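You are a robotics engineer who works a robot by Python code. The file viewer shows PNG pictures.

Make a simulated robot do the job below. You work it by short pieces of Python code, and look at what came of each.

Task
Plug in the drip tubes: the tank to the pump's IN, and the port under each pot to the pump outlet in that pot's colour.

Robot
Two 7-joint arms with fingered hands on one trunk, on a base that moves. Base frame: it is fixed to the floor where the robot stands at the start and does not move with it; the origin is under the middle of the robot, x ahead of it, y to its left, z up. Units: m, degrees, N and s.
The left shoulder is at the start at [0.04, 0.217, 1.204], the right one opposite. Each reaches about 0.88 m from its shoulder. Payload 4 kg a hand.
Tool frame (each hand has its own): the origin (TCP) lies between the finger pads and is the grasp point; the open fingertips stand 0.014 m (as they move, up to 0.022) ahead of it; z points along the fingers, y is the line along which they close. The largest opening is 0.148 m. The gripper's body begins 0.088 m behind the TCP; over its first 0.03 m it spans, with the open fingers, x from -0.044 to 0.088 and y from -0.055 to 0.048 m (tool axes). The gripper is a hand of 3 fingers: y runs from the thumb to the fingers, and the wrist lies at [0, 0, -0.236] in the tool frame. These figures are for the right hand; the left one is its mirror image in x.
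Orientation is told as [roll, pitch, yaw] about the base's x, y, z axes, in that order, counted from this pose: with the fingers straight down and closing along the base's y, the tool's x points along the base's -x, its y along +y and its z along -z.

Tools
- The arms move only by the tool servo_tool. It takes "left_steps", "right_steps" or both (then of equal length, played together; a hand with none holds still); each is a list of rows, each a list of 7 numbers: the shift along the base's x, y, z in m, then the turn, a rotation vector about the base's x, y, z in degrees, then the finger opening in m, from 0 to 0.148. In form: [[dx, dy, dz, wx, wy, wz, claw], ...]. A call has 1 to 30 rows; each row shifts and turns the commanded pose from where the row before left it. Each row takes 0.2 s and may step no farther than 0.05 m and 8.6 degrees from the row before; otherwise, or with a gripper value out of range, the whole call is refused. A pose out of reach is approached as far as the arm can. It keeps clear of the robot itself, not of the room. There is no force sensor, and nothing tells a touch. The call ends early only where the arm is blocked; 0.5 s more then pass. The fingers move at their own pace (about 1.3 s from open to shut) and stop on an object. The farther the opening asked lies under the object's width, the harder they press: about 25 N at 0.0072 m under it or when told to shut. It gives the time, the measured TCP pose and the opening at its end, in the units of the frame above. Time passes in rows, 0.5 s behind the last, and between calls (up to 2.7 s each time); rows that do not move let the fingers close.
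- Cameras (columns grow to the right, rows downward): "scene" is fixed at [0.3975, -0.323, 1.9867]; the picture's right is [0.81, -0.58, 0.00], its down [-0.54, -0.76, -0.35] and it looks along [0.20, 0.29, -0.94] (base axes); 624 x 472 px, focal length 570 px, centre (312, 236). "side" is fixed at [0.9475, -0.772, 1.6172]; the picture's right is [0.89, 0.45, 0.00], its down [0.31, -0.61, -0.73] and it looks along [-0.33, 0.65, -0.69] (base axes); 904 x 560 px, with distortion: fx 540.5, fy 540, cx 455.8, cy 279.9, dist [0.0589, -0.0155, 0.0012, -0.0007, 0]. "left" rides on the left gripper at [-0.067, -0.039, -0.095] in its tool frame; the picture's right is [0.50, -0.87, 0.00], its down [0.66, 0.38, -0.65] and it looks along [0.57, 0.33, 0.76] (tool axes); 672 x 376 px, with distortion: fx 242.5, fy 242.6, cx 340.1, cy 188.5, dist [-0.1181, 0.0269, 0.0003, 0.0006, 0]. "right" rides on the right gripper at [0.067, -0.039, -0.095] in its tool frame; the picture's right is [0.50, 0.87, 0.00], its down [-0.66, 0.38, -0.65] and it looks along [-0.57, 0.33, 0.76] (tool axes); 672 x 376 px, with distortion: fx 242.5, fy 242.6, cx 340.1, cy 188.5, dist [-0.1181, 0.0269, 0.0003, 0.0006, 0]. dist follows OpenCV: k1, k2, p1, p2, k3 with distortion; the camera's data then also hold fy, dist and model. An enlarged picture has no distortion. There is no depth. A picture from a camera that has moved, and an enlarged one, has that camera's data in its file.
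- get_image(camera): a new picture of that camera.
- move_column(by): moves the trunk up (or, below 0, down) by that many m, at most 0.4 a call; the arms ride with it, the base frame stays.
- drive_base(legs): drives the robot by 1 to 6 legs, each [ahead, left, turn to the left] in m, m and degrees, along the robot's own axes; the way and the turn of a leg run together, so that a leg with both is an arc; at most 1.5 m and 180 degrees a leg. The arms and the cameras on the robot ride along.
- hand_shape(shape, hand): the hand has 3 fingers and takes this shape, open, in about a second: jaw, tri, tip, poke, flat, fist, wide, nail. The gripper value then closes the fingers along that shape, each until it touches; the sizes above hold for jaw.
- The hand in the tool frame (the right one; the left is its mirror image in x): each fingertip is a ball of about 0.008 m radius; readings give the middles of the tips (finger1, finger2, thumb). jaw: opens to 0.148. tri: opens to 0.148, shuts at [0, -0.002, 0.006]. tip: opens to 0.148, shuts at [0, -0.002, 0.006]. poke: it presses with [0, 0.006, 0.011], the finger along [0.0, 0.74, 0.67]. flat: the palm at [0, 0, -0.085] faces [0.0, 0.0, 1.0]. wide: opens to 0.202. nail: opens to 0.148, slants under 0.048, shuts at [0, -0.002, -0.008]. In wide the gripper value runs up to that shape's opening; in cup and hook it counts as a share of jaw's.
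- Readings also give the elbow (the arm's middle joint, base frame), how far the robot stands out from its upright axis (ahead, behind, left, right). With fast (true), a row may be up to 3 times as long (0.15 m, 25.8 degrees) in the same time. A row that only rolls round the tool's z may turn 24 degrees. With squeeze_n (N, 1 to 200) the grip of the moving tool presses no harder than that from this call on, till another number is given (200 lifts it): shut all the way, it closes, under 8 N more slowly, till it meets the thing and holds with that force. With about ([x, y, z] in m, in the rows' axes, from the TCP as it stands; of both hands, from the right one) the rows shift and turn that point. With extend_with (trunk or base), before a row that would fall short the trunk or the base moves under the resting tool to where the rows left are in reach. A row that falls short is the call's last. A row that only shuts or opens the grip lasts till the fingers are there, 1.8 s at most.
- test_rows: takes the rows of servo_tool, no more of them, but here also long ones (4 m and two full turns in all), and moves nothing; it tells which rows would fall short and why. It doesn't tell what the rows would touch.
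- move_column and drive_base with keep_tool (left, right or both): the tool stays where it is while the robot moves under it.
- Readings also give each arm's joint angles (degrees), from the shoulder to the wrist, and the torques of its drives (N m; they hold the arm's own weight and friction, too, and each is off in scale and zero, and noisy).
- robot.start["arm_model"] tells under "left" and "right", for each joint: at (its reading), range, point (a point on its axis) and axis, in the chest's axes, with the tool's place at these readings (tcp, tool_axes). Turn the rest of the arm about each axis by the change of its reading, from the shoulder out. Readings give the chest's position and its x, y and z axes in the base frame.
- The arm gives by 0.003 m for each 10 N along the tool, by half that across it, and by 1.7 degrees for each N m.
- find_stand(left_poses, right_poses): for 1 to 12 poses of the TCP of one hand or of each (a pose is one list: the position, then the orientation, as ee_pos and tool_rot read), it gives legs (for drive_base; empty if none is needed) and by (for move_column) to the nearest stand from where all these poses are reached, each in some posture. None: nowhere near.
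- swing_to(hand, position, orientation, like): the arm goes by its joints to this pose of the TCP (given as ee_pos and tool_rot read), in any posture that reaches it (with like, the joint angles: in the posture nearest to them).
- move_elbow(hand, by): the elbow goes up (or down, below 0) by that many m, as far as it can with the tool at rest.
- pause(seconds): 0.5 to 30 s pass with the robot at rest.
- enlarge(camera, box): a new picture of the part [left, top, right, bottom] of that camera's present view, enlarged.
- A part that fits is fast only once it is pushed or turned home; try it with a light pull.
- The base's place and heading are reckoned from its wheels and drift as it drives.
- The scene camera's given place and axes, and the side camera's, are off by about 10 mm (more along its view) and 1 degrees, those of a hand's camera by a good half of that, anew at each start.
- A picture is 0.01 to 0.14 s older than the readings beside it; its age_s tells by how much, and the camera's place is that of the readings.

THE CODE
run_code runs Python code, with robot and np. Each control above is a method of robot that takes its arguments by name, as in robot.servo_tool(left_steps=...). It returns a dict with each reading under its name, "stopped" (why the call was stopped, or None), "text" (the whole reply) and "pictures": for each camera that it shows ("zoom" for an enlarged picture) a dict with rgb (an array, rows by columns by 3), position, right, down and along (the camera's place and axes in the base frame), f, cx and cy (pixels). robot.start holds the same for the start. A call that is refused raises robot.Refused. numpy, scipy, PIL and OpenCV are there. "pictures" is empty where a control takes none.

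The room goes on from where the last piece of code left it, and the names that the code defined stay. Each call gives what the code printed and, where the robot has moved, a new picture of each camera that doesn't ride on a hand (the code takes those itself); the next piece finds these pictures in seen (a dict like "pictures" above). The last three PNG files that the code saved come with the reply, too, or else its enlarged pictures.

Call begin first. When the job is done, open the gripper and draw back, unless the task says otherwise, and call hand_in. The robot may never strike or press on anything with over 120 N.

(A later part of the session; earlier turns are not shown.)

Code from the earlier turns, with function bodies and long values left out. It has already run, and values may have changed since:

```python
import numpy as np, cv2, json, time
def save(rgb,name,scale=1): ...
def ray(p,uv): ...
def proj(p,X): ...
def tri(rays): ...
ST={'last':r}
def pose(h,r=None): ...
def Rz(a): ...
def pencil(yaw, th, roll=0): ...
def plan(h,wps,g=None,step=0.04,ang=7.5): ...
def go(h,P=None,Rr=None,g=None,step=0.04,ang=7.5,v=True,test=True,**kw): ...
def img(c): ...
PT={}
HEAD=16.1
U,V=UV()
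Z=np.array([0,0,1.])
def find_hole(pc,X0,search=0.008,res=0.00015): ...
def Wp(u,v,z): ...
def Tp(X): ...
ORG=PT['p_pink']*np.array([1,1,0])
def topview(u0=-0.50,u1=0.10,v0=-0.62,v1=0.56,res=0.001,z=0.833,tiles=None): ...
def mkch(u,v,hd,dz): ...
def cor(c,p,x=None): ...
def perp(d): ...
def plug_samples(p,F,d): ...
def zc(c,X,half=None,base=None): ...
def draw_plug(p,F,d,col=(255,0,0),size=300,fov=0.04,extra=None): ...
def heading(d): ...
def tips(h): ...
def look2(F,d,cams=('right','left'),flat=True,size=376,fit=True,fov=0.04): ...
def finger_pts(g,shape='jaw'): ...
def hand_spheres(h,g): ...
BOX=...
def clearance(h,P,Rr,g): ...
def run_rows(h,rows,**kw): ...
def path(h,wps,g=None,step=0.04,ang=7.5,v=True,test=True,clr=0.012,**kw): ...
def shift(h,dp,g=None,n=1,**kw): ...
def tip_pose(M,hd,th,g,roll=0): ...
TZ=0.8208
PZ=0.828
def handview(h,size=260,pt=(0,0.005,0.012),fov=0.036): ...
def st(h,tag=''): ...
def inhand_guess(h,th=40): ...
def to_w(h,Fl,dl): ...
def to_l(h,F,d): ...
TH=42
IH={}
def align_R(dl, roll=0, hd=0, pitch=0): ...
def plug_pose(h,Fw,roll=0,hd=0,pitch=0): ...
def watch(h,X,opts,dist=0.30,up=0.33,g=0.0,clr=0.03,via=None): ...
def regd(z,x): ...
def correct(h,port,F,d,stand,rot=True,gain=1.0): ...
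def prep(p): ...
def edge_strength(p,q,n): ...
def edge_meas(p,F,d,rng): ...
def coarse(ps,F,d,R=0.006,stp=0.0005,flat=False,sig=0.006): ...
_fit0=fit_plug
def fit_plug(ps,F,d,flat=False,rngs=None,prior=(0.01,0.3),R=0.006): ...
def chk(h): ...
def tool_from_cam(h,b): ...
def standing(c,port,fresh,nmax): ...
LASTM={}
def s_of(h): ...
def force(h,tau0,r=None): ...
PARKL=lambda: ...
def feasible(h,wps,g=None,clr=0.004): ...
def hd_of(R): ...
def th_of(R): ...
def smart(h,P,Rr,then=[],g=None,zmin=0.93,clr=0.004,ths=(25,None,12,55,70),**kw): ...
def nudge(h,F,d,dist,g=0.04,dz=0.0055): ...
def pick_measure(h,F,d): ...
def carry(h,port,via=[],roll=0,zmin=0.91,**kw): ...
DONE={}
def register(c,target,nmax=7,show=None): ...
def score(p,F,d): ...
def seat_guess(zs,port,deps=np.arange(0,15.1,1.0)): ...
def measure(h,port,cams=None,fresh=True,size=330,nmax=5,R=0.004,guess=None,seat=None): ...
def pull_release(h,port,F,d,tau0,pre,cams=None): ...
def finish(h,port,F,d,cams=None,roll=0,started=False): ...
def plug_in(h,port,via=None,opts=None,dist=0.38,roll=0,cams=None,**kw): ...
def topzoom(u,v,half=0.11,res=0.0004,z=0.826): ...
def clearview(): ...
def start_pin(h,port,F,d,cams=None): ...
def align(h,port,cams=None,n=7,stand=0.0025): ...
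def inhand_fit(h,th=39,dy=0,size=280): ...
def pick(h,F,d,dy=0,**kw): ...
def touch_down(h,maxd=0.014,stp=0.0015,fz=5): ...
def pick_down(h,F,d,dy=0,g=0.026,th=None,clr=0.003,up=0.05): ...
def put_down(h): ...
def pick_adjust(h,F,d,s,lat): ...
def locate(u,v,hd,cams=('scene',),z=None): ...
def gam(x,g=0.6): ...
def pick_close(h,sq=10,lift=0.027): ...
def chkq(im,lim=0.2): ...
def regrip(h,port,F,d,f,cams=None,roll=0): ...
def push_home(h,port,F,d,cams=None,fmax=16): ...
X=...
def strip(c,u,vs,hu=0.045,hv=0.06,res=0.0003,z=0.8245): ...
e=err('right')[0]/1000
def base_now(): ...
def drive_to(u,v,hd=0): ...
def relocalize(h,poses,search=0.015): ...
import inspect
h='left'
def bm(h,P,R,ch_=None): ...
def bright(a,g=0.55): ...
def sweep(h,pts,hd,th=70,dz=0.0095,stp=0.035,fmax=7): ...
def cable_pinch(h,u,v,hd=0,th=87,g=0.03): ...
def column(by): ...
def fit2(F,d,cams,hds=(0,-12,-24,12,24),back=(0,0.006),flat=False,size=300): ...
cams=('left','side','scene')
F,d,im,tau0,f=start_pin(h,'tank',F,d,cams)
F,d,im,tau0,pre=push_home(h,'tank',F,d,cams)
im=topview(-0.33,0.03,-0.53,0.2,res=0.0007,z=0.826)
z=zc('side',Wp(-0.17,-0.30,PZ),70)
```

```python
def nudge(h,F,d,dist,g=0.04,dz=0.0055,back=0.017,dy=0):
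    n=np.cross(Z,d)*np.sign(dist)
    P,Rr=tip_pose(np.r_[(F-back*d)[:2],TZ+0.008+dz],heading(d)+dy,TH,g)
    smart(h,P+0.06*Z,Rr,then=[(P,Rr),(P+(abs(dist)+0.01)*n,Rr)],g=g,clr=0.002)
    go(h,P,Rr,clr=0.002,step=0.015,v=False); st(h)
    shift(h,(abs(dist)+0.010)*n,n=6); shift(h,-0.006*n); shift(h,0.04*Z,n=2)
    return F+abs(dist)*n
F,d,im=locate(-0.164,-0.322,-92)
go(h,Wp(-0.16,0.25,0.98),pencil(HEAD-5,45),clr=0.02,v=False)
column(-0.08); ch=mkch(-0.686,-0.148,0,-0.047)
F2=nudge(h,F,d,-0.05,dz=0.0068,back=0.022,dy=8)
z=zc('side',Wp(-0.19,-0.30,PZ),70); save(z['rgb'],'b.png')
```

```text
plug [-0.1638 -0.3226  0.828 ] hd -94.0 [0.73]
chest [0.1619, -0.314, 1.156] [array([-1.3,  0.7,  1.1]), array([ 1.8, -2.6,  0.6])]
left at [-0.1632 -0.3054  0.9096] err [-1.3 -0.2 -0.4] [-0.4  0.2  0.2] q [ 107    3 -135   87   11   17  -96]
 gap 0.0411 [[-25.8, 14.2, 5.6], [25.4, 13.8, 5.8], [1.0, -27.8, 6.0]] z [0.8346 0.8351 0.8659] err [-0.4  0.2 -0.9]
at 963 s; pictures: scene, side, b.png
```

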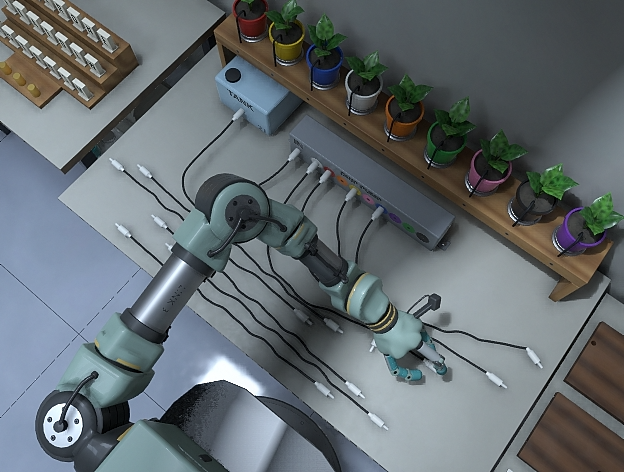

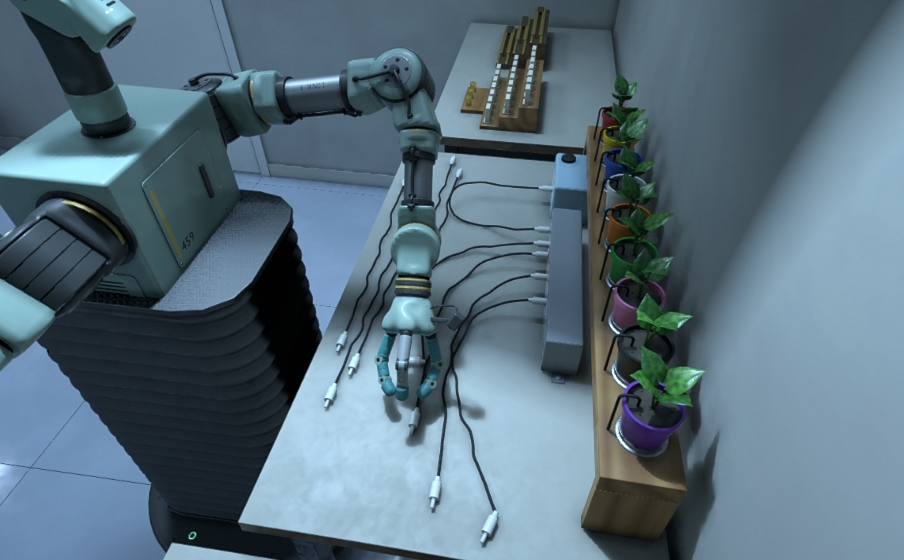

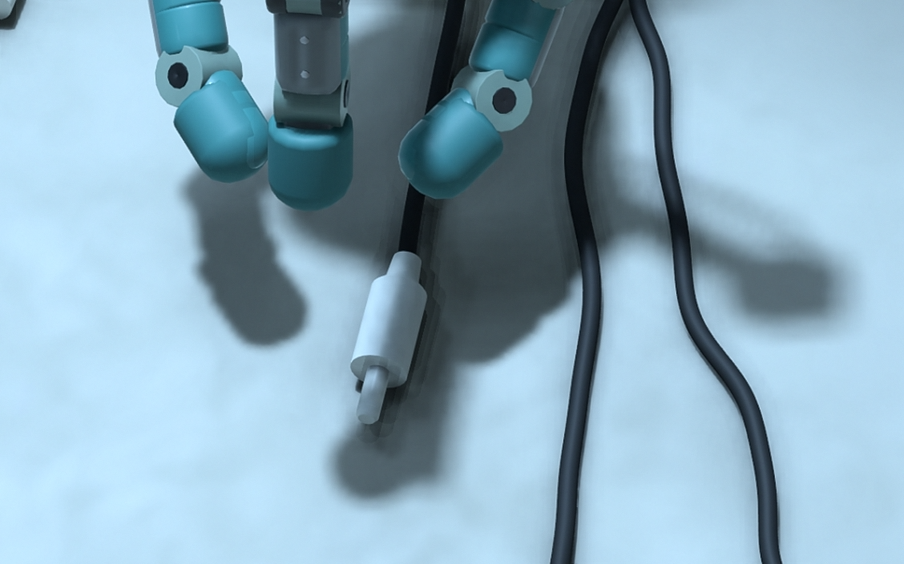

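```python
F,d,im=fit2(F2+0.008*U,d,('left','side'),hds=(0,-8,8),back=(0,),flat=True); save(im,'a.png')
ok=pick(h,F,d,dy=4); print(ok)
```

```text
[-0.2111 -0.3205  0.828 ] hd -89.5 pitch -0.0 [0.17 0.32]
left at [-0.211  -0.303   0.8485] err [-0.8  0.4  1.9] [-0.3  0.1  0.2] q [  98    6 -132   95    8    2  -94]
touch [(0.834, -1.6), (0.8309, -0.2), (0.8297, -0.4), (0.8292, -1.1), (0.8291, -4.2), (0.8294, -7.0)]
s 23.4 lat 4.9 dyaw -8.5 q [0.31] tipz [0.8299 0.829 ]
s 23.6 lat 2.7 dyaw -8.7 q [0.35] tipz [0.8294 0.8296]
0.02 gap 0.0224 [[-12.6, 4.3, 3.7], [13.7, 4.3, 2.9], [0.0, -10.8, 1.7]] z [0.8285 0.8291 0.8411] err [-0.3  0.5  0.2]
0.013 gap 0.0204 [[-12.6, 4.3, 3.7], [13.7, 4.3, 2.9], [-0.3, -11.0, 3.0]] z [0.8284 0.829  0.8403] err [-0.3  0.8  1.1]
up gap 0.0194 [[-13.5, 5.1, 2.6], [13.1, 4.4, 2.3], [0.4, -9.5, 3.1]] z [0.8541 0.8549 0.8647] err [-0.9  0.3 -0.3]
inhand [  3.9 -10.1  15.1] yaw -1.7 th 43.4 [0.34] s [19.  19.6  9.1]
True
at 975 s; pictures: scene, side, a.png, c.png
```

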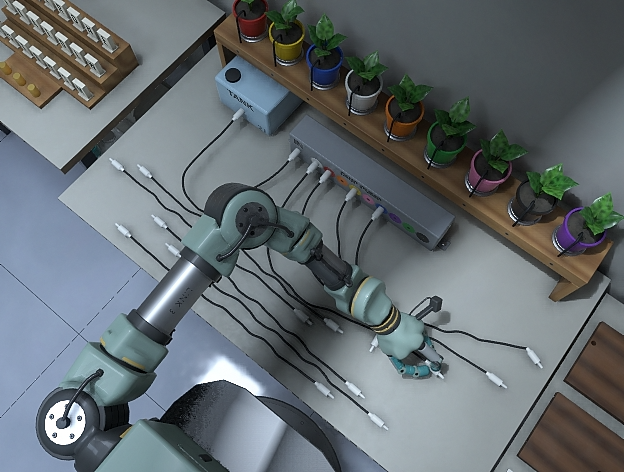

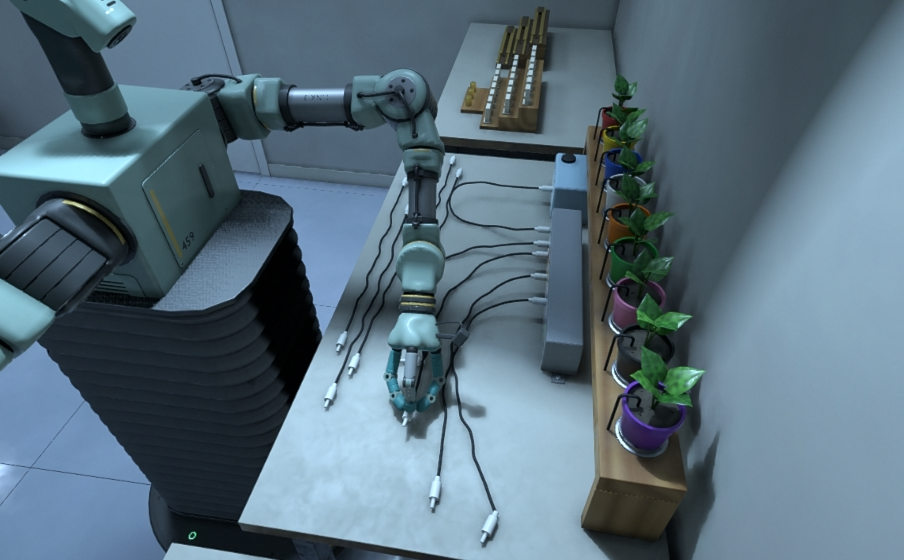

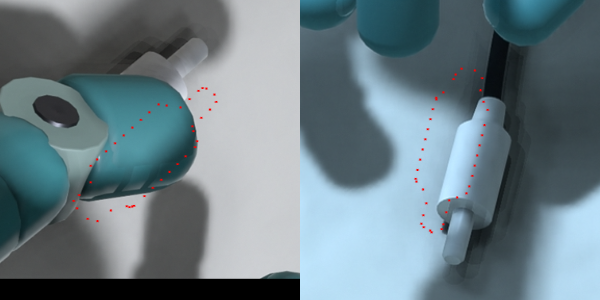

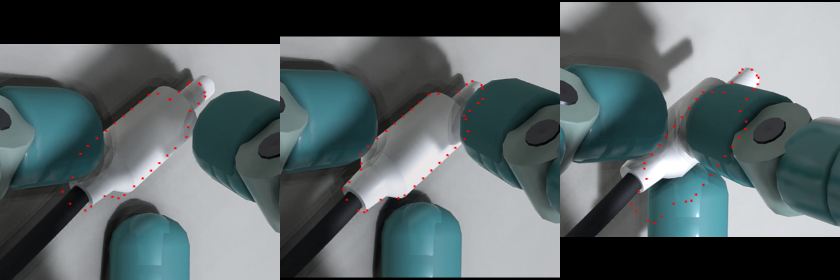

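```python
def refit(h,cams=None):
    cams=cams or (h,'side'); b=cor(h,img(h)); p,R=tool_from_cam(h,b); best_=None
    Fl,dl=inhand_guess(h,40); F,d=p+R@(Fl+0.002*dl),R@dl
    zs=[zc(c,F-0.008*d,90,b) if c==h else zc(c,F) for c in cams]
    for dth,dyy,bk in [(0,0,0),(0,-7,0),(0,7,0),(8,0,0),(-8,0,0),(0,0,0.004),(0,0,-0.004)]:
        Fl,dl=inhand_guess(h,40+dth); Fl=Fl+(0.002+bk)*dl; dl=dl+np.array([np.radians(dyy),0,0]); dl/=np.linalg.norm(dl)
        F,d,q=fit_plug(zs,p+R@Fl,R@dl,prior=(0.002,0.08),R=0.005)
        if best_ is None or sum(q)>sum(best_[2]): best_=(F,d,q)
    F,d,q=best_; Fl,dl=R.T@(F-p),R.T@d; IH[h]=(Fl,dl)
    print('inhand',(Fl*1000).round(1),'yaw %.1f th %.1f'%(np.degrees(np.arcsin(dl[0])),np.degrees(np.arctan2(-dl[1],dl[2]))),q,'s',s_of(h))
    return np.hstack([draw_plug(z,F,d,size=300,fov=0.036) for z in zs])
save(refit(h),'a.png')
```

```text
inhand [  3.8 -10.1  15.1] yaw -1.4 th 43.7 [0.26 0.25] s [19.1 19.5  9. ]
at 975 s; pictures: a.png
```

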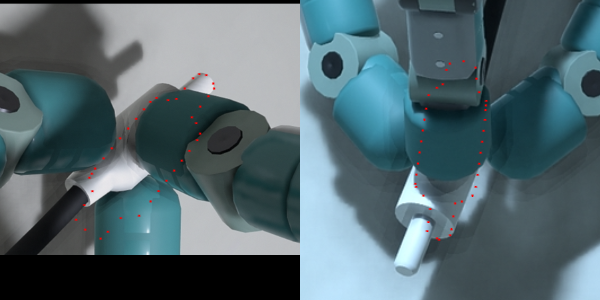

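```python
def refit(h,cams=None,yaws=(0,-8,8,-16,16,-24,24)):
    cams=cams or (h,'side'); b=cor(h,img(h)); p,R=tool_from_cam(h,b); best_=None
    Fl,dl=inhand_guess(h,40); F,d=p+R@(Fl+0.002*dl),R@dl
    zs=[zc(c,F-0.008*d,90,b) if c==h else zc(c,F) for c in cams]
    for dyy in yaws:
      for dth,bk in [(0,0.002),(0,0.007),(8,0.004)]:
        Fl,dl=inhand_guess(h,40+dth); C=Fl-0.014*dl; dl=dl+np.array([np.radians(dyy),0,0]); dl/=np.linalg.norm(dl); Fl=C+(0.014+bk)*dl
        F,d,q=fit_plug(zs,p+R@Fl,R@dl,prior=(0.002,0.08),R=0.004)
        if best_ is None or sum(q)>sum(best_[2]): best_=(F,d,q)
      if min(best_[2])>0.4: break
    F,d,q=best_; Fl,dl=R.T@(F-p),R.T@d; IH[h]=(Fl,dl)
    print('inhand',(Fl*1000).round(1),'yaw %.1f th %.1f'%(np.degrees(np.arcsin(dl[0])),np.degrees(np.arctan2(-dl[1],dl[2]))),q,'s',s_of(h))
    return np.hstack([draw_plug(z,F,d,size=300,fov=0.036) for z in zs])
save(refit(h),'a.png')
```

```text
inhand [  2.9 -10.4  18.2] yaw 11.3 th 40.2 [0.43 0.24] s [24.7 19.3 12.4]
at 975 s; pictures: a.png
```

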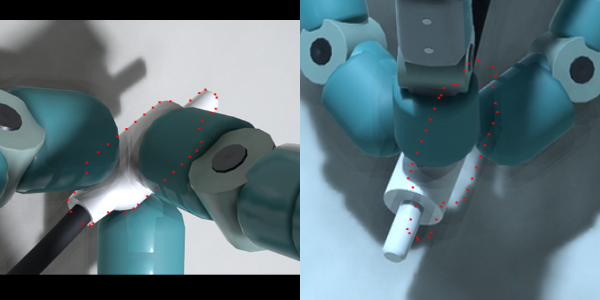

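```python
save(refit(h,('left',)),'b.png')
F,d=put_down(h)
F,d,im=fit2(F,d,('left',),hds=(0,-8,8,-16,16),back=(0,0.005),flat=True); save(im,'a.png')
```

```text
inhand [  2.7 -10.5  17.7] yaw 12.1 th 39.3 [0.47] s [24.5 18.7 12.2]
[-0.212 -0.325  0.828] hd -90.9 pitch 0.0 [0.39]
at 978 s; pictures: scene, side, b.png, a.png
```

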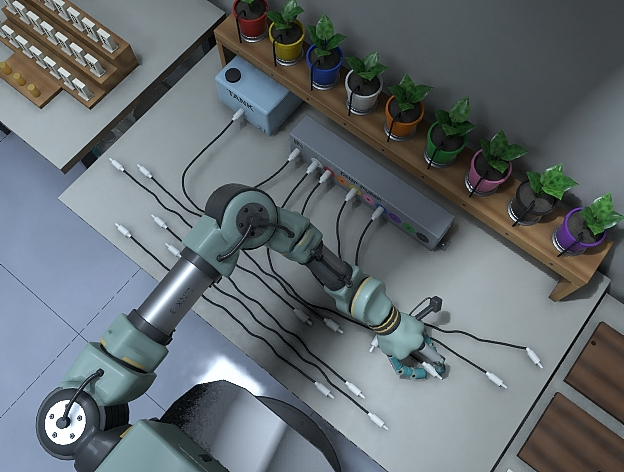

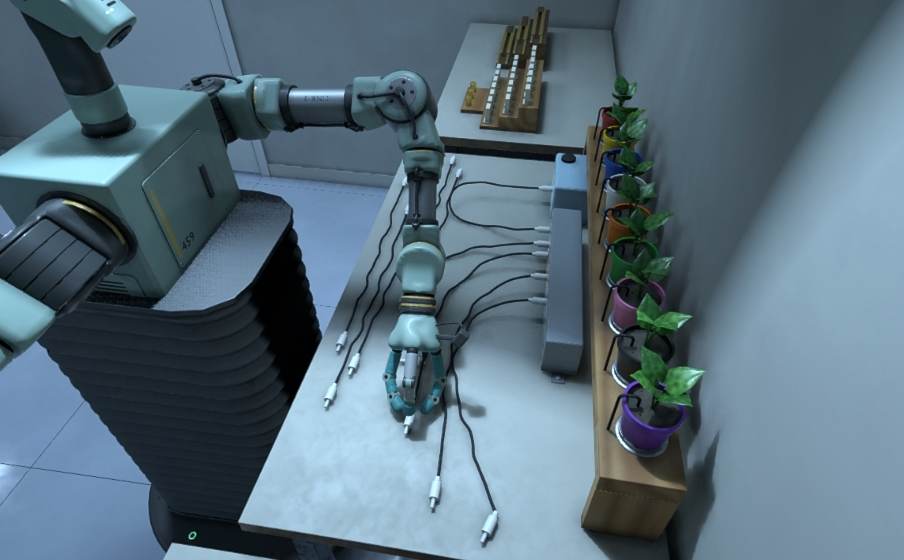

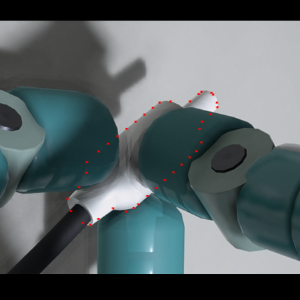

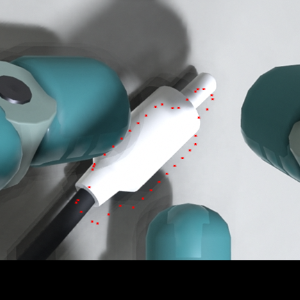

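```python
z=zc('left',F-0.01*d,90); save(z['rgb'],'a.png')
```

```text
at 978 s; pictures: a.png
```

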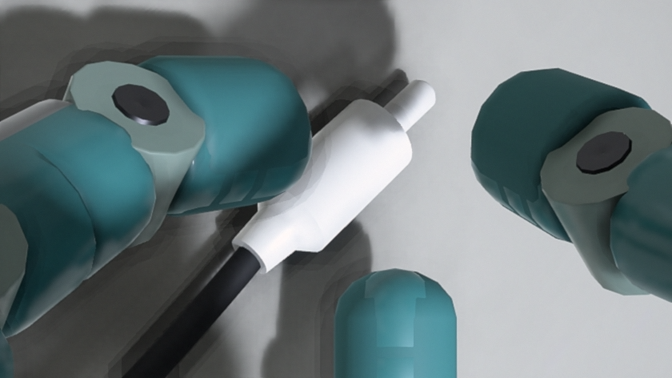

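```python
def score2(p,F,d):
    prep(p); pts,uv,n=plug_samples(p,F,d)
    if len(pts)==0: return 0
    e=np.max([edge_strength(p,uv+o*n,n) for o in(-1,0,1)],0)
    return float(np.clip(e/0.2,0,1).mean())
def fit_flat(zs,F,d,hds=(0,-8,8,-16,16),offs=(0,-0.005,0.005),R=0.006):
    c=[]
    for dh in hds:
        for o in offs:
            d1=Rz(dh)@d; F1=F-0.012*d+0.012*d1+o*np.cross(Z,d)
            F1=coarse(zs,F1,d1,R,flat=True,sig=0.012); c.append((sum(score2(z,F1,d1) for z in zs),F1,d1))
    c.sort(key=lambda x:-x[0]); out=[]
    for s,F1,d1 in c[:4]:
        F1,d1,q=_fit0(zs,F1,d1,flat=True,rngs=(0.0014,0.001,0.0006,0.0004),prior=(0.003,0.1)); out.append((sum(score2(z,F1,d1) for z in zs),F1,d1,q))
    out.sort(key=lambda x:-x[0]); s,F,d,q=out[0]
    return F,d,q,s/len(zs)
import time; t0=time.time()
F1,d1,q,s=fit_flat([z],F,d); print(Tp(F1),heading(d1)-HEAD,q,s,score2(z,F,d),time.time()-t0)
save(draw_plug(z,F1,d1,size=400),'a.png')
```

```text
[-0.2093 -0.3286  0.828 ] -90.9137487597129 [0.49] 0.6064349412918091 0.2101941555738449 3.159061908721924
at 978 s; pictures: a.png
```

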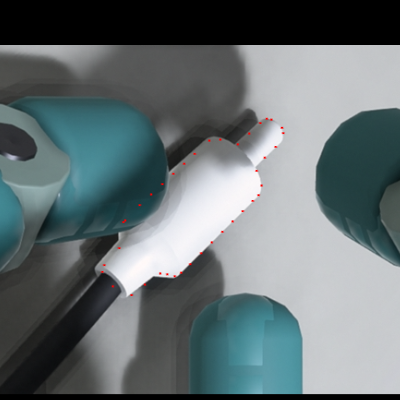

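```python
def pick_measure(h,F,d):
    zt=tips(h)[:2,2].min(); F=np.r_[F[:2],min(zt-0.0007,PZ+0.002)]
    z=zc(h,F-0.012*d,90)
    F,d,q,sc=fit_flat([z],F,d,hds=(0,-7,7,-15,15),offs=(0,))
    M=tips(h)[:2].mean(0); s=(F-M)@d; lat=(F-M)@np.cross(Z,d); R=pose(h)[1]
    dy=(heading(d)-heading(R[:,2])+180)%360-180
    print('s %.1f lat %.1f dyaw %.1f q %s sc %.2f tipz %s'%(s*1000,lat*1000,dy,q,sc,tips(h)[:2,2].round(4)))
    return F,d,s,lat,draw_plug(z,F,d,size=280,fov=0.036)
def locate(u,v,hd,cams=('scene',),z=None):
    X=Wp(u,v,z or PZ); d=Rz(hd)@U; zs=[zc(c,X-0.01*d,90) if c in('left','right') else zc(c,X) for c in cams]
    F,d,q,sc=fit_flat(zs,X,d,R=0.008); print('plug',Tp(F),'hd',round(heading(d)-HEAD,1),q,'sc %.2f'%sc); im=np.hstack([draw_plug(z_,F,d,size=260) for z_ in zs])
    if max(q)<0.3: save(im,'a.png'); raise RuntimeError('plug not found')
    return F,d,im
ok=pick(h,F1,d1,dy=0); print(ok)
```

```text
left at [-0.2108 -0.3108  0.8457] err [-1.4 -1.  -0.9] [0.2 0.1 0.1] q [  99    4 -134   90    8   11 -100]
touch [(0.8306, 1.3), (0.8299, -0.3), (0.8293, -1.4), (0.829, -2.4), (0.8283, -5.2)]
s 23.7 lat 0.7 dyaw 0.6 q [0.48] sc 0.53 tipz [0.8288 0.8278]
s 19.6 lat 0.1 dyaw 0.6 q [0.53] sc 0.55 tipz [0.8278 0.8273]
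0.02 gap 0.0199 [[-14.1, 4.5, 3.5], [13.7, 4.9, 3.9], [-0.1, -11.2, 3.6]] z [0.8306 0.8301 0.8422] err [-0.6  0.1  0.8]
0.013 gap 0.0181 [[-12.9, 3.3, 4.6], [13.1, 4.1, 3.3], [0.3, -11.8, 2.3]] z [0.8287 0.8289 0.8414] err [-1.4  1.4 -0.3]
up gap 0.0176 [[-12.1, 4.1, 4.2], [12.5, 4.9, 4.3], [-0.3, -10.3, 2.7]] z [0.8555 0.8549 0.8672] err [-0.9  2.1 -0.1]
inhand [-1.2 -7.  15. ] yaw 0.7 th 38.7 [0.5] s [15.5 15.7  7.5]
True
at 991 s; pictures: scene, side, c.png
```

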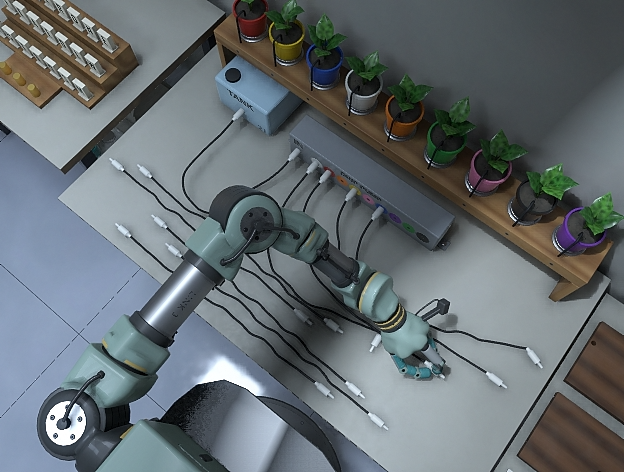

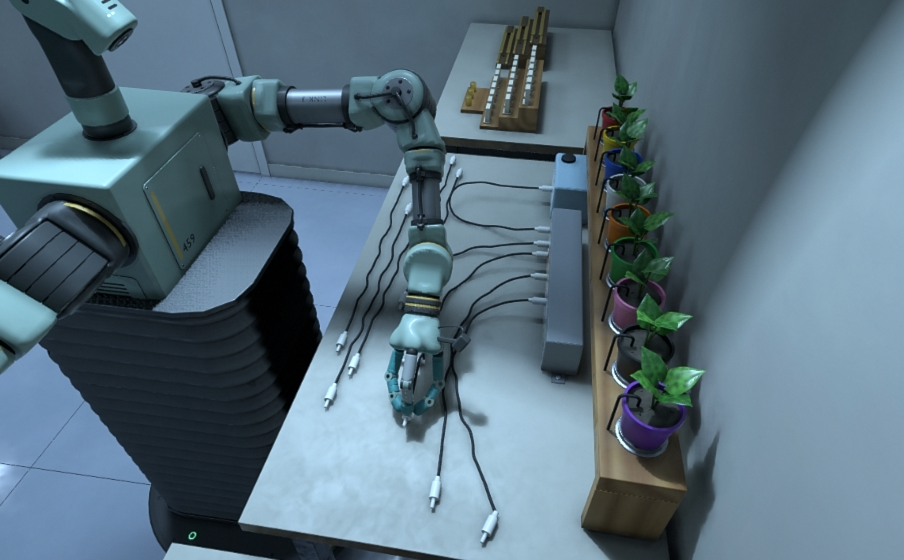

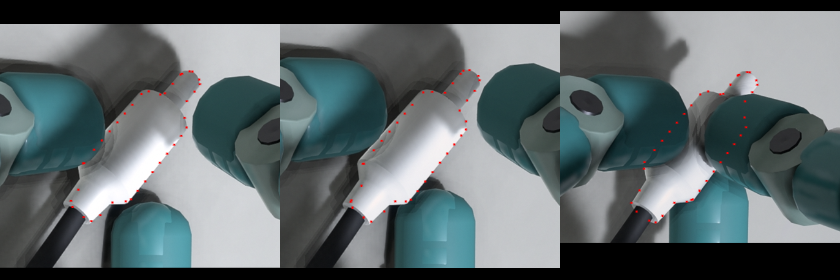

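```python
wps=[(Wp(-0.18,-0.22,0.92),pencil(HEAD-80,40)),(Wp(-0.12,-0.05,1.02),pencil(HEAD-50,40)),(Wp(-0.09,0.15,1.05),pencil(HEAD-20,40))]
print(feasible(h,wps+[(Wp(-0.06,0.33,1.02),pencil(HEAD-5,40)),plug_pose(h,PT['s_red']-0.02*U)]))
path(h,wps,step=0.022,ang=5); st(h)
z=zc('side',Wp(-0.15,0.1,0.92),150); save(z['rgb'],'b.png')
```

```text
(True, 'every row is in reach')
left at [-0.0899  0.1501  1.0502] err [0.  0.1 0.2] [-0.1  0.2  0.1] q [ 126   62 -128  112   83  -41 -129]
 gap 0.0185 [[-12.1, 4.1, 4.2], [12.5, 4.9, 4.3], [0.4, -11.7, 2.5]] z [1.0443 1.0437 1.0575] err [0.  0.1 0.2]
at 997 s; pictures: scene, side, b.png
```

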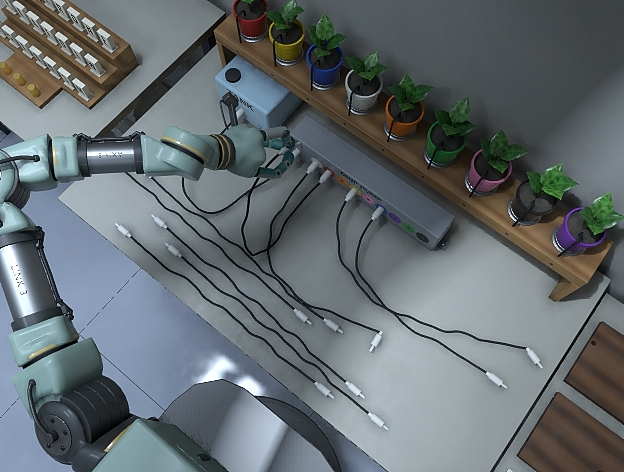

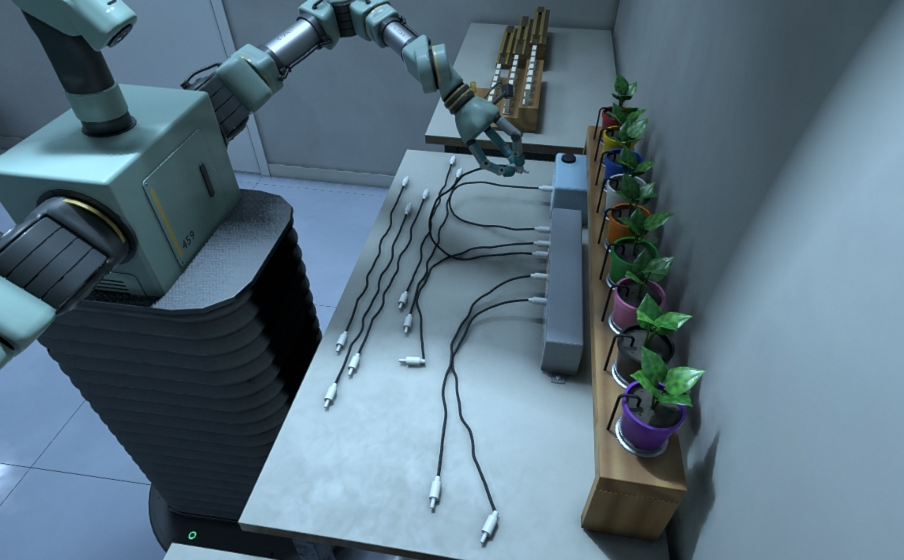

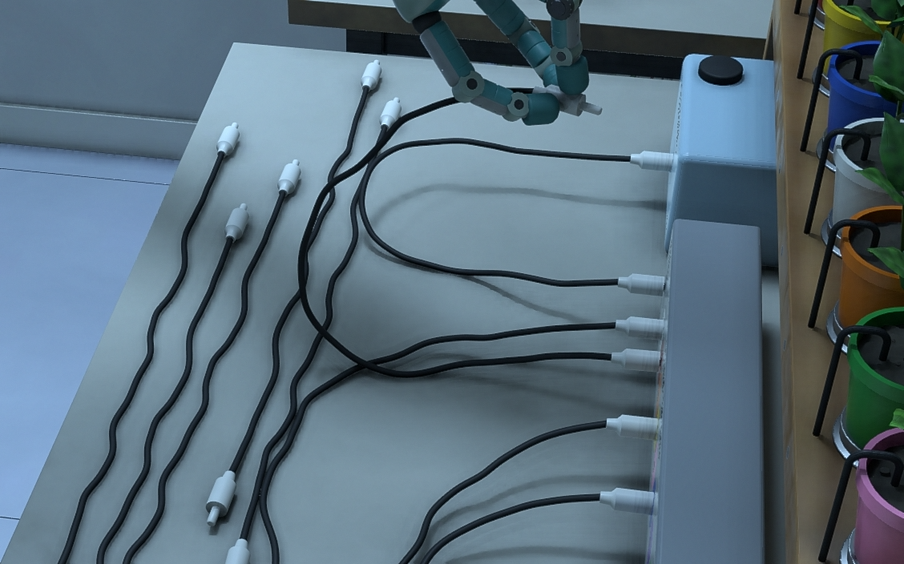

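```python
z1=zc('side',Wp(0.035,0.41,0.93),25); z2=zc('scene',Wp(0.035,0.41,0.93),25)
save(z1['rgb'],'a.png'); save(z2['rgb'],'b.png')
```

```text
at 997 s; pictures: a.png, b.png
```

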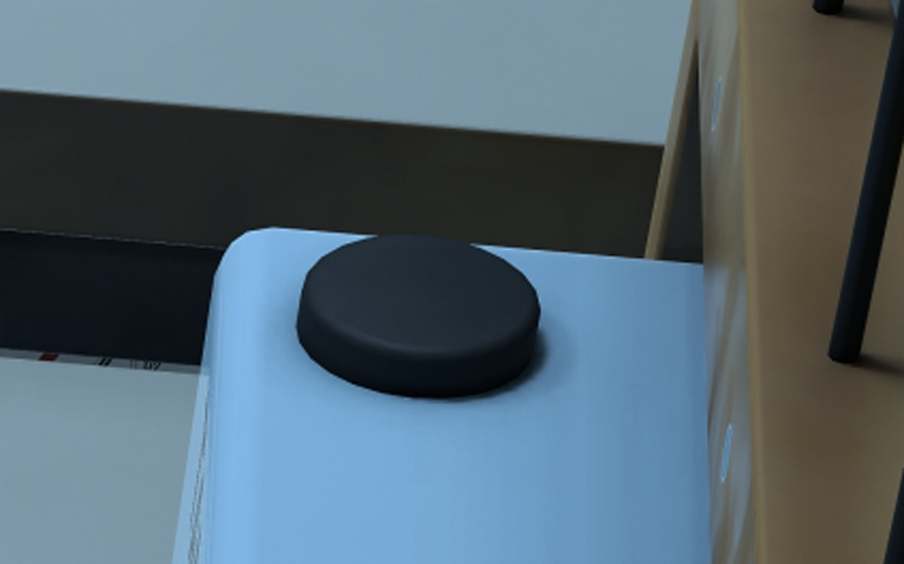

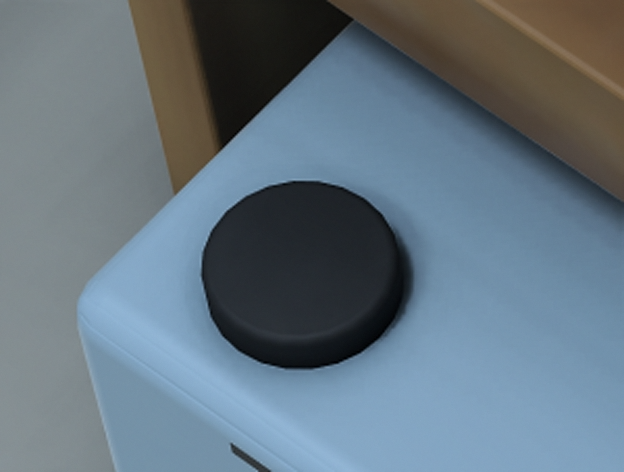

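```python
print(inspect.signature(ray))
r1=ray(z1,421,294); r2=ray(z2,301,262)
X,e=tri([r1,r2]); print(Tp(X),e)
print([ (k,Tp(ray_o)) for k,ray_o in []])
BOX['cap']=([Tp(X)[0]-0.02,Tp(X)[1]-0.02,0.9],[Tp(X)[0]+0.02,Tp(X)[1]+0.02,Tp(X)[2]+0.001])
for s in (0.04,0.021,0.01,0):
    P,Rr=plug_pose(h,PT['s_red']-s*U); S_=hand_spheres(h,0.016); Xs=Tp(P+S_[:,:3]@Rr.T); print(s,clearance(h,P,Rr,0.016),(Xs[:,2]-S_[:,3]).min())
print(proj(z1,PT['s_red']),proj(z1,PT['s_yellow']))
```

```text
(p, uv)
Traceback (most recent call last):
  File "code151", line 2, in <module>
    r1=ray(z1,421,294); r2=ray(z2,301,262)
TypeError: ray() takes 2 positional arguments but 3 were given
at 997 s; pictures: none, as the robot has not moved
```

```python
r1=ray(z1,(421,294)); r2=ray(z2,(301,262))
X,e=tri([r1,r2]); print(Tp(X),e)
BOX['cap']=([Tp(X)[0]-0.02,Tp(X)[1]-0.02,0.9],[Tp(X)[0]+0.02,Tp(X)[1]+0.02,Tp(X)[2]+0.001])
for s in (0.04,0.021,0.01,0):
    P,Rr=plug_pose(h,PT['s_red']-s*U); S_=hand_spheres(h,0.016); Xs=Tp(P+S_[:,:3]@Rr.T); print(s,clearance(h,P,Rr,0.016),(Xs[:,2]-S_[:,3]).min())
print(proj(z1,PT['s_red']),proj(z1,PT['s_yellow']))
```

```text
[0.0306 0.4091 0.9279] [np.float64(8.602978102716202e-05), np.float64(8.602978102706618e-05)]
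0.04 (np.float64(0.01209450600351792), 'tank', 8) 0.942094506003518
0.021 (np.float64(0.01209450600351792), 'tank', 8) 0.942094506003518
0.01 (np.float64(0.003620357642171078), 'shelf', 26) 0.942094506003518
0 (np.float64(-0.006379642357828945), 'shelf', 26) 0.942094506003518
[[712.5555  99.1261]] [[723.4326 449.4169]]
at 997 s; pictures: none, as the robot has not moved
```

```python
pats=[];OFFS={}
for k in [k for k in PT if k.startswith('s_')]:
    z=zc('side',PT[k],20); u=proj(z,PT[k])[0]; f=z['rgb'].astype(float); sc=z['f']/((PT[k]-z['position'])@z['along'])
    r=int(0.008*sc); x0,y0=int(u[0])-r,int(u[1])-r; c=f[y0:y0+2*r,x0:x0+2*r]
    m=((c[...,2]-c[...,0])/(c[...,2]+c[...,0]+10)>0.05)
    from scipy import ndimage as ni
    lab,n=ni.label(ni.binary_closing(m,iterations=2)); 
    cs=[(np.hypot(*(np.array(ni.center_of_mass(lab==i))-r)),i) for i in range(1,n+1) if (lab==i).sum()>30]
    im=c.astype(np.uint8).copy()
    if cs:
        yy,xx=np.nonzero(lab==min(cs)[1]); cx,cy=(xx.min()+xx.max())/2,(yy.min()+yy.max())/2
        off=(np.array([cx+x0,cy+y0])-u)/sc*1000; print(k,off.round(2),round((yy.max()-yy.min())/sc*1000,1)); OFFS[('side',k)]=off
        cv2.circle(im,(int(cx),int(cy)),2,(0,255,0),-1)
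    cv2.circle(im,(r,r),2,(255,255,0),-1); pats.append(cv2.resize(im,(110,110)))
p2=[]
for k in [k for k in PT if k.startswith('s_')]:
    z=zc('scene',PT[k],30); Xh,q,im,cc=find_hole(z,PT[k],0.006); sc=z['f']/((PT[k]-z['position'])@z['along'])
    off=(proj(z,Xh)[0]-proj(z,PT[k])[0])/sc*1000; print(k,off.round(2),round(q,2)); OFFS[('scene',k)]=off; p2.append(cv2.resize(im,(110,110)))
save(np.vstack([np.hstack(pats),np.hstack(p2)]),'a.png')
```

```text
s_purple [1.   0.72] 8.6
s_pink [0.55 0.37] 8.2
s_green [0.44 0.36] 8.1
s_orange [0.38 0.37] 8.1
s_yellow [-2.08 -0.13] 15.2
s_red [0.58 0.64] 8.3
s_blue [-1.91 -0.11] 15.1
s_white [0.37 0.37] 8.3
s_black [0.59 0.35] 8.2
s_purple [0.26 0.02] 0.66
s_pink [0.06 0.18] 0.77
s_green [0.07 0.22] 0.78
s_orange [0.09 0.26] 0.76
s_yellow [0.1  0.24] 0.42
s_red [0.19 0.07] 0.52
s_blue [0.1  0.08] 0.63
s_white [0.1  0.25] 0.71
s_black [0.03 0.15] 0.64
at 997 s; pictures: a.png
```

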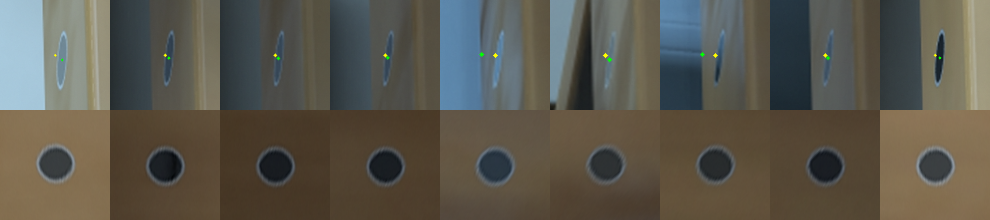

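```python
OFFS[('side','s_yellow')]=np.array([0.45,0.42]); OFFS[('side','s_blue')]=np.array([0.4,0.4]); OFFS[('side','s_red')]=np.array([0.55,0.55])
def zfix(c,X,port):
    z=dict(zc(c,X)); o=OFFS.get((c,port))
    if o is not None:
        sc=z['f']/((X-z['position'])@z['along']); z['position']=z['position']-(o[0]*z['right']+o[1]*z['down'])/1000
    return z
def measure(h,port,cams=None,fresh=True,size=330,nmax=5,R=0.004,guess=None,seat=None):
    o='left' if h=='right' else 'right'; cams=cams or (h,o,'side'); zs=[]
    x,b=register(h,port,nmax); p,Rt=tool_from_cam(h,regd(b,x)); F,d=p+Rt@IH[h][0],Rt@IH[h][1]
    if guess is not None: F,d=guess
    if seat is not None: F,d=PT[port]-0.004*U,U
    for c in cams:
        if c==h: zs.append(regd(zc(c,F-0.006*d-x[:3],110,b),x))
        elif c==o: xo,bo=standing(c,port,fresh,nmax); zs.append(regd(zc(c,F-0.003*d-xo[:3],56,bo),xo))
        else: zs.append(zfix(c,F,port))
    if seat is not None: F,d=seat_guess(zs,port,np.arange(seat[0],seat[1]+0.01,0.7)); F,d,q=_fit0(zs,F,d,rngs=(0.0008,0.0005,0.0004),prior=(0.0005,0.03))
    else: F,d,q=fit_plug(zs,F,d,prior=(0.003,0.1),R=R)
    IH[h]=(Rt.T@(F-p),Rt.T@d)
    off=(Tp(F+0.0139*d)-Tp(PT[port]))*1000; dt=Tp(ORG+d); LASTM.update(off=off,q=q,p=p,zs=zs)
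    print('>> tip',off.round(1),'yaw %.1f pitch %.1f'%(np.degrees(np.arctan2(dt[1],dt[0])),np.degrees(np.arcsin(dt[2]))),q,'IH',(IH[h][0]*1000).round(1),IH[h][1].round(2))
    return F,d,np.hstack([draw_plug(z,F,d,size=size,fov=0.033,extra=[PT[port]]) for z in zs])
port='s_red'
go(h,Wp(-0.06,0.33,1.02),pencil(HEAD-5,40),step=0.022,ang=5)
im,q=inhand_fit(h,39,0)
carry(h,port,via=[],ths=(None,))
F,d,im=measure(h,port,cams,R=0.005,size=300); save(im,'a.png'); save(img('left')['rgb'],'b.png')
```

```text
left at [-0.0605  0.3304  1.0202] err [-0.6  0.3  0.2] [-0.2  0.1 -0. ] q [ 115   71 -120   91   92  -41 -148]
inhand [-0.9 -7.  15.8] yaw -0.1 th 39.6 [0.5] s [16.  16.5  7.2]
[(None, 'left hand would fall short: row 4, 5 (row 4: joint 7 at its end (1 is at the shoulder); short by 0.008 m and 0.0 degrees; another ')]
Traceback (most recent call last):
  File "code154", line 25, in <module>
    carry(h,port,via=[],ths=(None,))
    ~~~~~^^^^^^^^^^^^^^^^^^^^^^^^^^^
  File "code61", line 5, in carry
    smart(h,P,Rr,then=[(P2,Rr)],zmin=zmin,step=0.025,ang=5,v=False,ths=kw.pop('ths',(None,30,20,55)),**kw)
    ~~~~~^^^^^^^^^^^^^^^^^^^^^^^^^^^^^^^^^^^^^^^^^^^^^^^^^^^^^^^^^^^^^^^^^^^^^^^^^^^^^^^^^^^^^^^^^^^^^^^^^
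  File "code58", line 22, in smart
    print(msgs); raise RuntimeError('no way')
                 ^^^^^^^^^^^^^^^^^^^^^^^^^^^^
RuntimeError: no way
at 1000 s; pictures: scene, side, 2809_zoom.png
```

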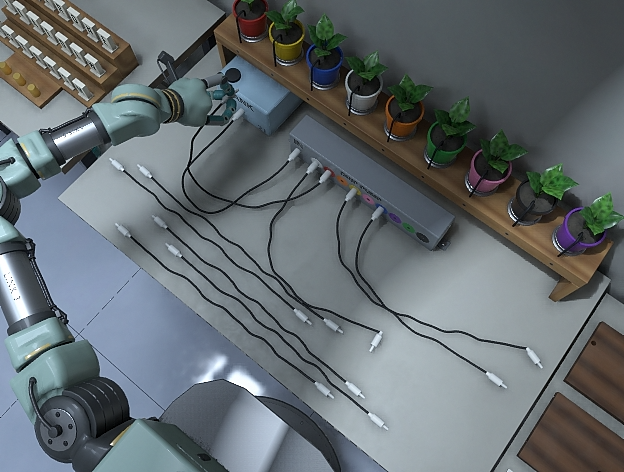

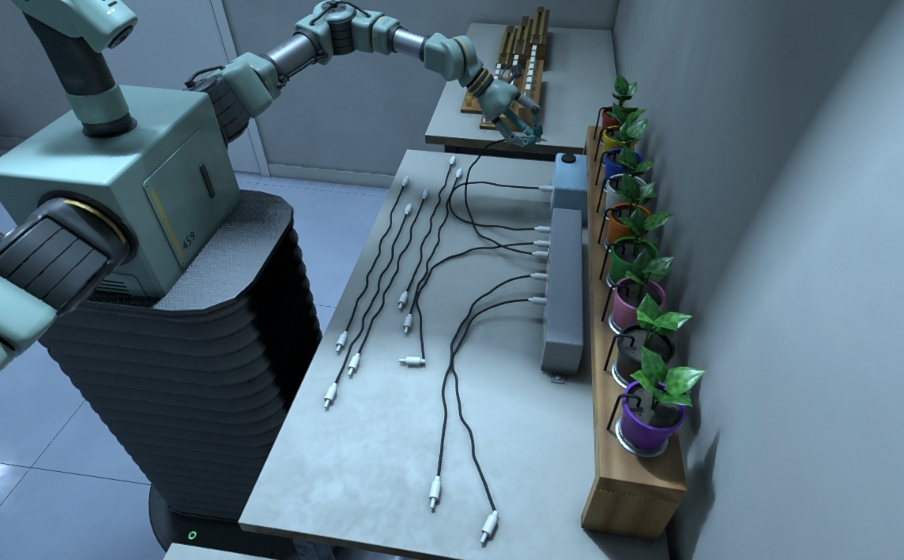

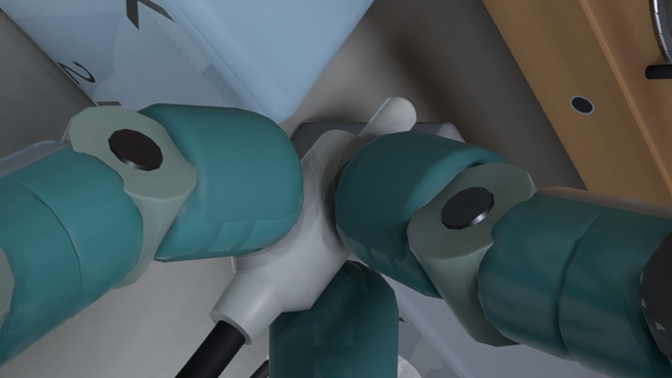

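```python
for roll in (0,10,-10,20,-20,30,-30):
    P,Rr=plug_pose(h,PT[port]-0.04*U+0.025*Z,roll); P2,_=plug_pose(h,PT[port]-0.014*U,roll); P3,_=plug_pose(h,PT[port]-0.0*U,roll)
    t=robot.test_rows(left_steps=plan(h,[(P,Rr),(P2,Rr),(P3,Rr)],None,1,90))['text'].split('\n')[0][:110]
    print(roll,clearance(h,P2,Rr,0.016),bm(h,P3,Rr),t)
print(ST['last']['left_elbow'],Tp(np.array(ST['last']['left_elbow'])))
```

```text
0 (np.float64(0.008067511214813236), 'shelf', 26) (31, [93, 49, -116, 36, -56, 36, -39]) left hand would fall short: row 1, 2, 3 (row 1: joint 7 at its end (1 is at the shoulder); short by 0.007 m an
10 (np.float64(0.008067511214813194), 'shelf', 26) (23, [98, 50, -124, 46, -72, 26, -20]) left hand would fall short: row 2, 3 (row 2: joint 7 at its end (1 is at the shoulder); short by 0.008 m and 0
-10 (np.float64(0.008067511214813201), 'shelf', 26) (10, [85, 42, -98, 12, -55, 56, -57]) left hand would fall short: row 1, 2, 3 (row 1: joint 7 at its end (1 is at the shoulder); short by 0.018 m an
20 (np.float64(0.008067511214813236), 'shelf', 26) (8, [90, 52, -104, 53, 81, -34, -164]) every row is in reach
-20 (np.float64(0.008067511214813174), 'shelf', 26) None left hand would fall short: row 1, 2, 3 (row 1: joint 7 at its end (1 is at the shoulder); short by 0.021 m an
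30 (np.float64(0.0060330816879739044), 'tank', 7) (23, [92, 52, -110, 58, 62, -36, -149]) every row is in reach
-30 (np.float64(0.006949284469669479), 'tank', 16) None left hand would fall short: row 1, 2, 3 (row 1: joint 7 at its end (1 is at the shoulder); short by 0.028 m an
[0.1697, 0.269, 1.1996] [-0.5145  0.3996  1.1996]
at 1000 s; pictures: scene, side
```

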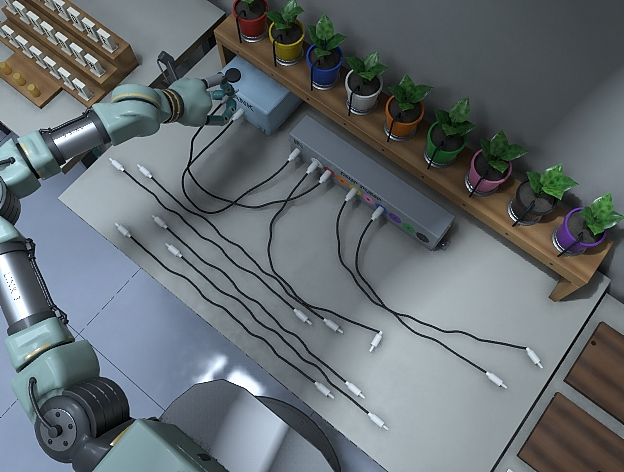

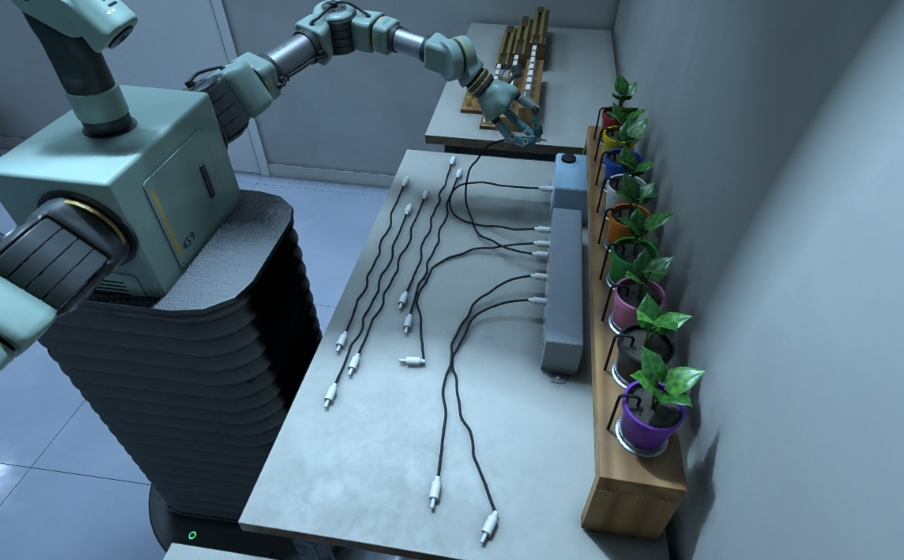

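```python
ROLL=25
carry(h,port,via=[],roll=ROLL,ths=(None,))
F,d,im=measure(h,port,cams,R=0.005,size=300); save(im,'a.png'); save(img('left')['rgb'],'b.png')
```

```text
left at [0.0321 0.4221 0.9612] err [-0.9  0.3  0.6] [-0.3 -0.2 -0. ] q [ 102   55 -124   64   70  -30 -147]
 gap 0.0179 [[-12.1, 4.1, 4.2], [12.5, 4.9, 4.3], [-0.5, -10.9, 3.3]] z [0.961  0.9501 0.9671] err [-0.9  0.3  0.6]
>> tip [-5.  -1.  -3.9] yaw 0.7 pitch 1.8 [0.4  0.22 0.07] IH [ 1.3 -6.1 20.1] [-0.03 -0.65  0.76]
at 1003 s; pictures: scene, side, a.png, b.png
```

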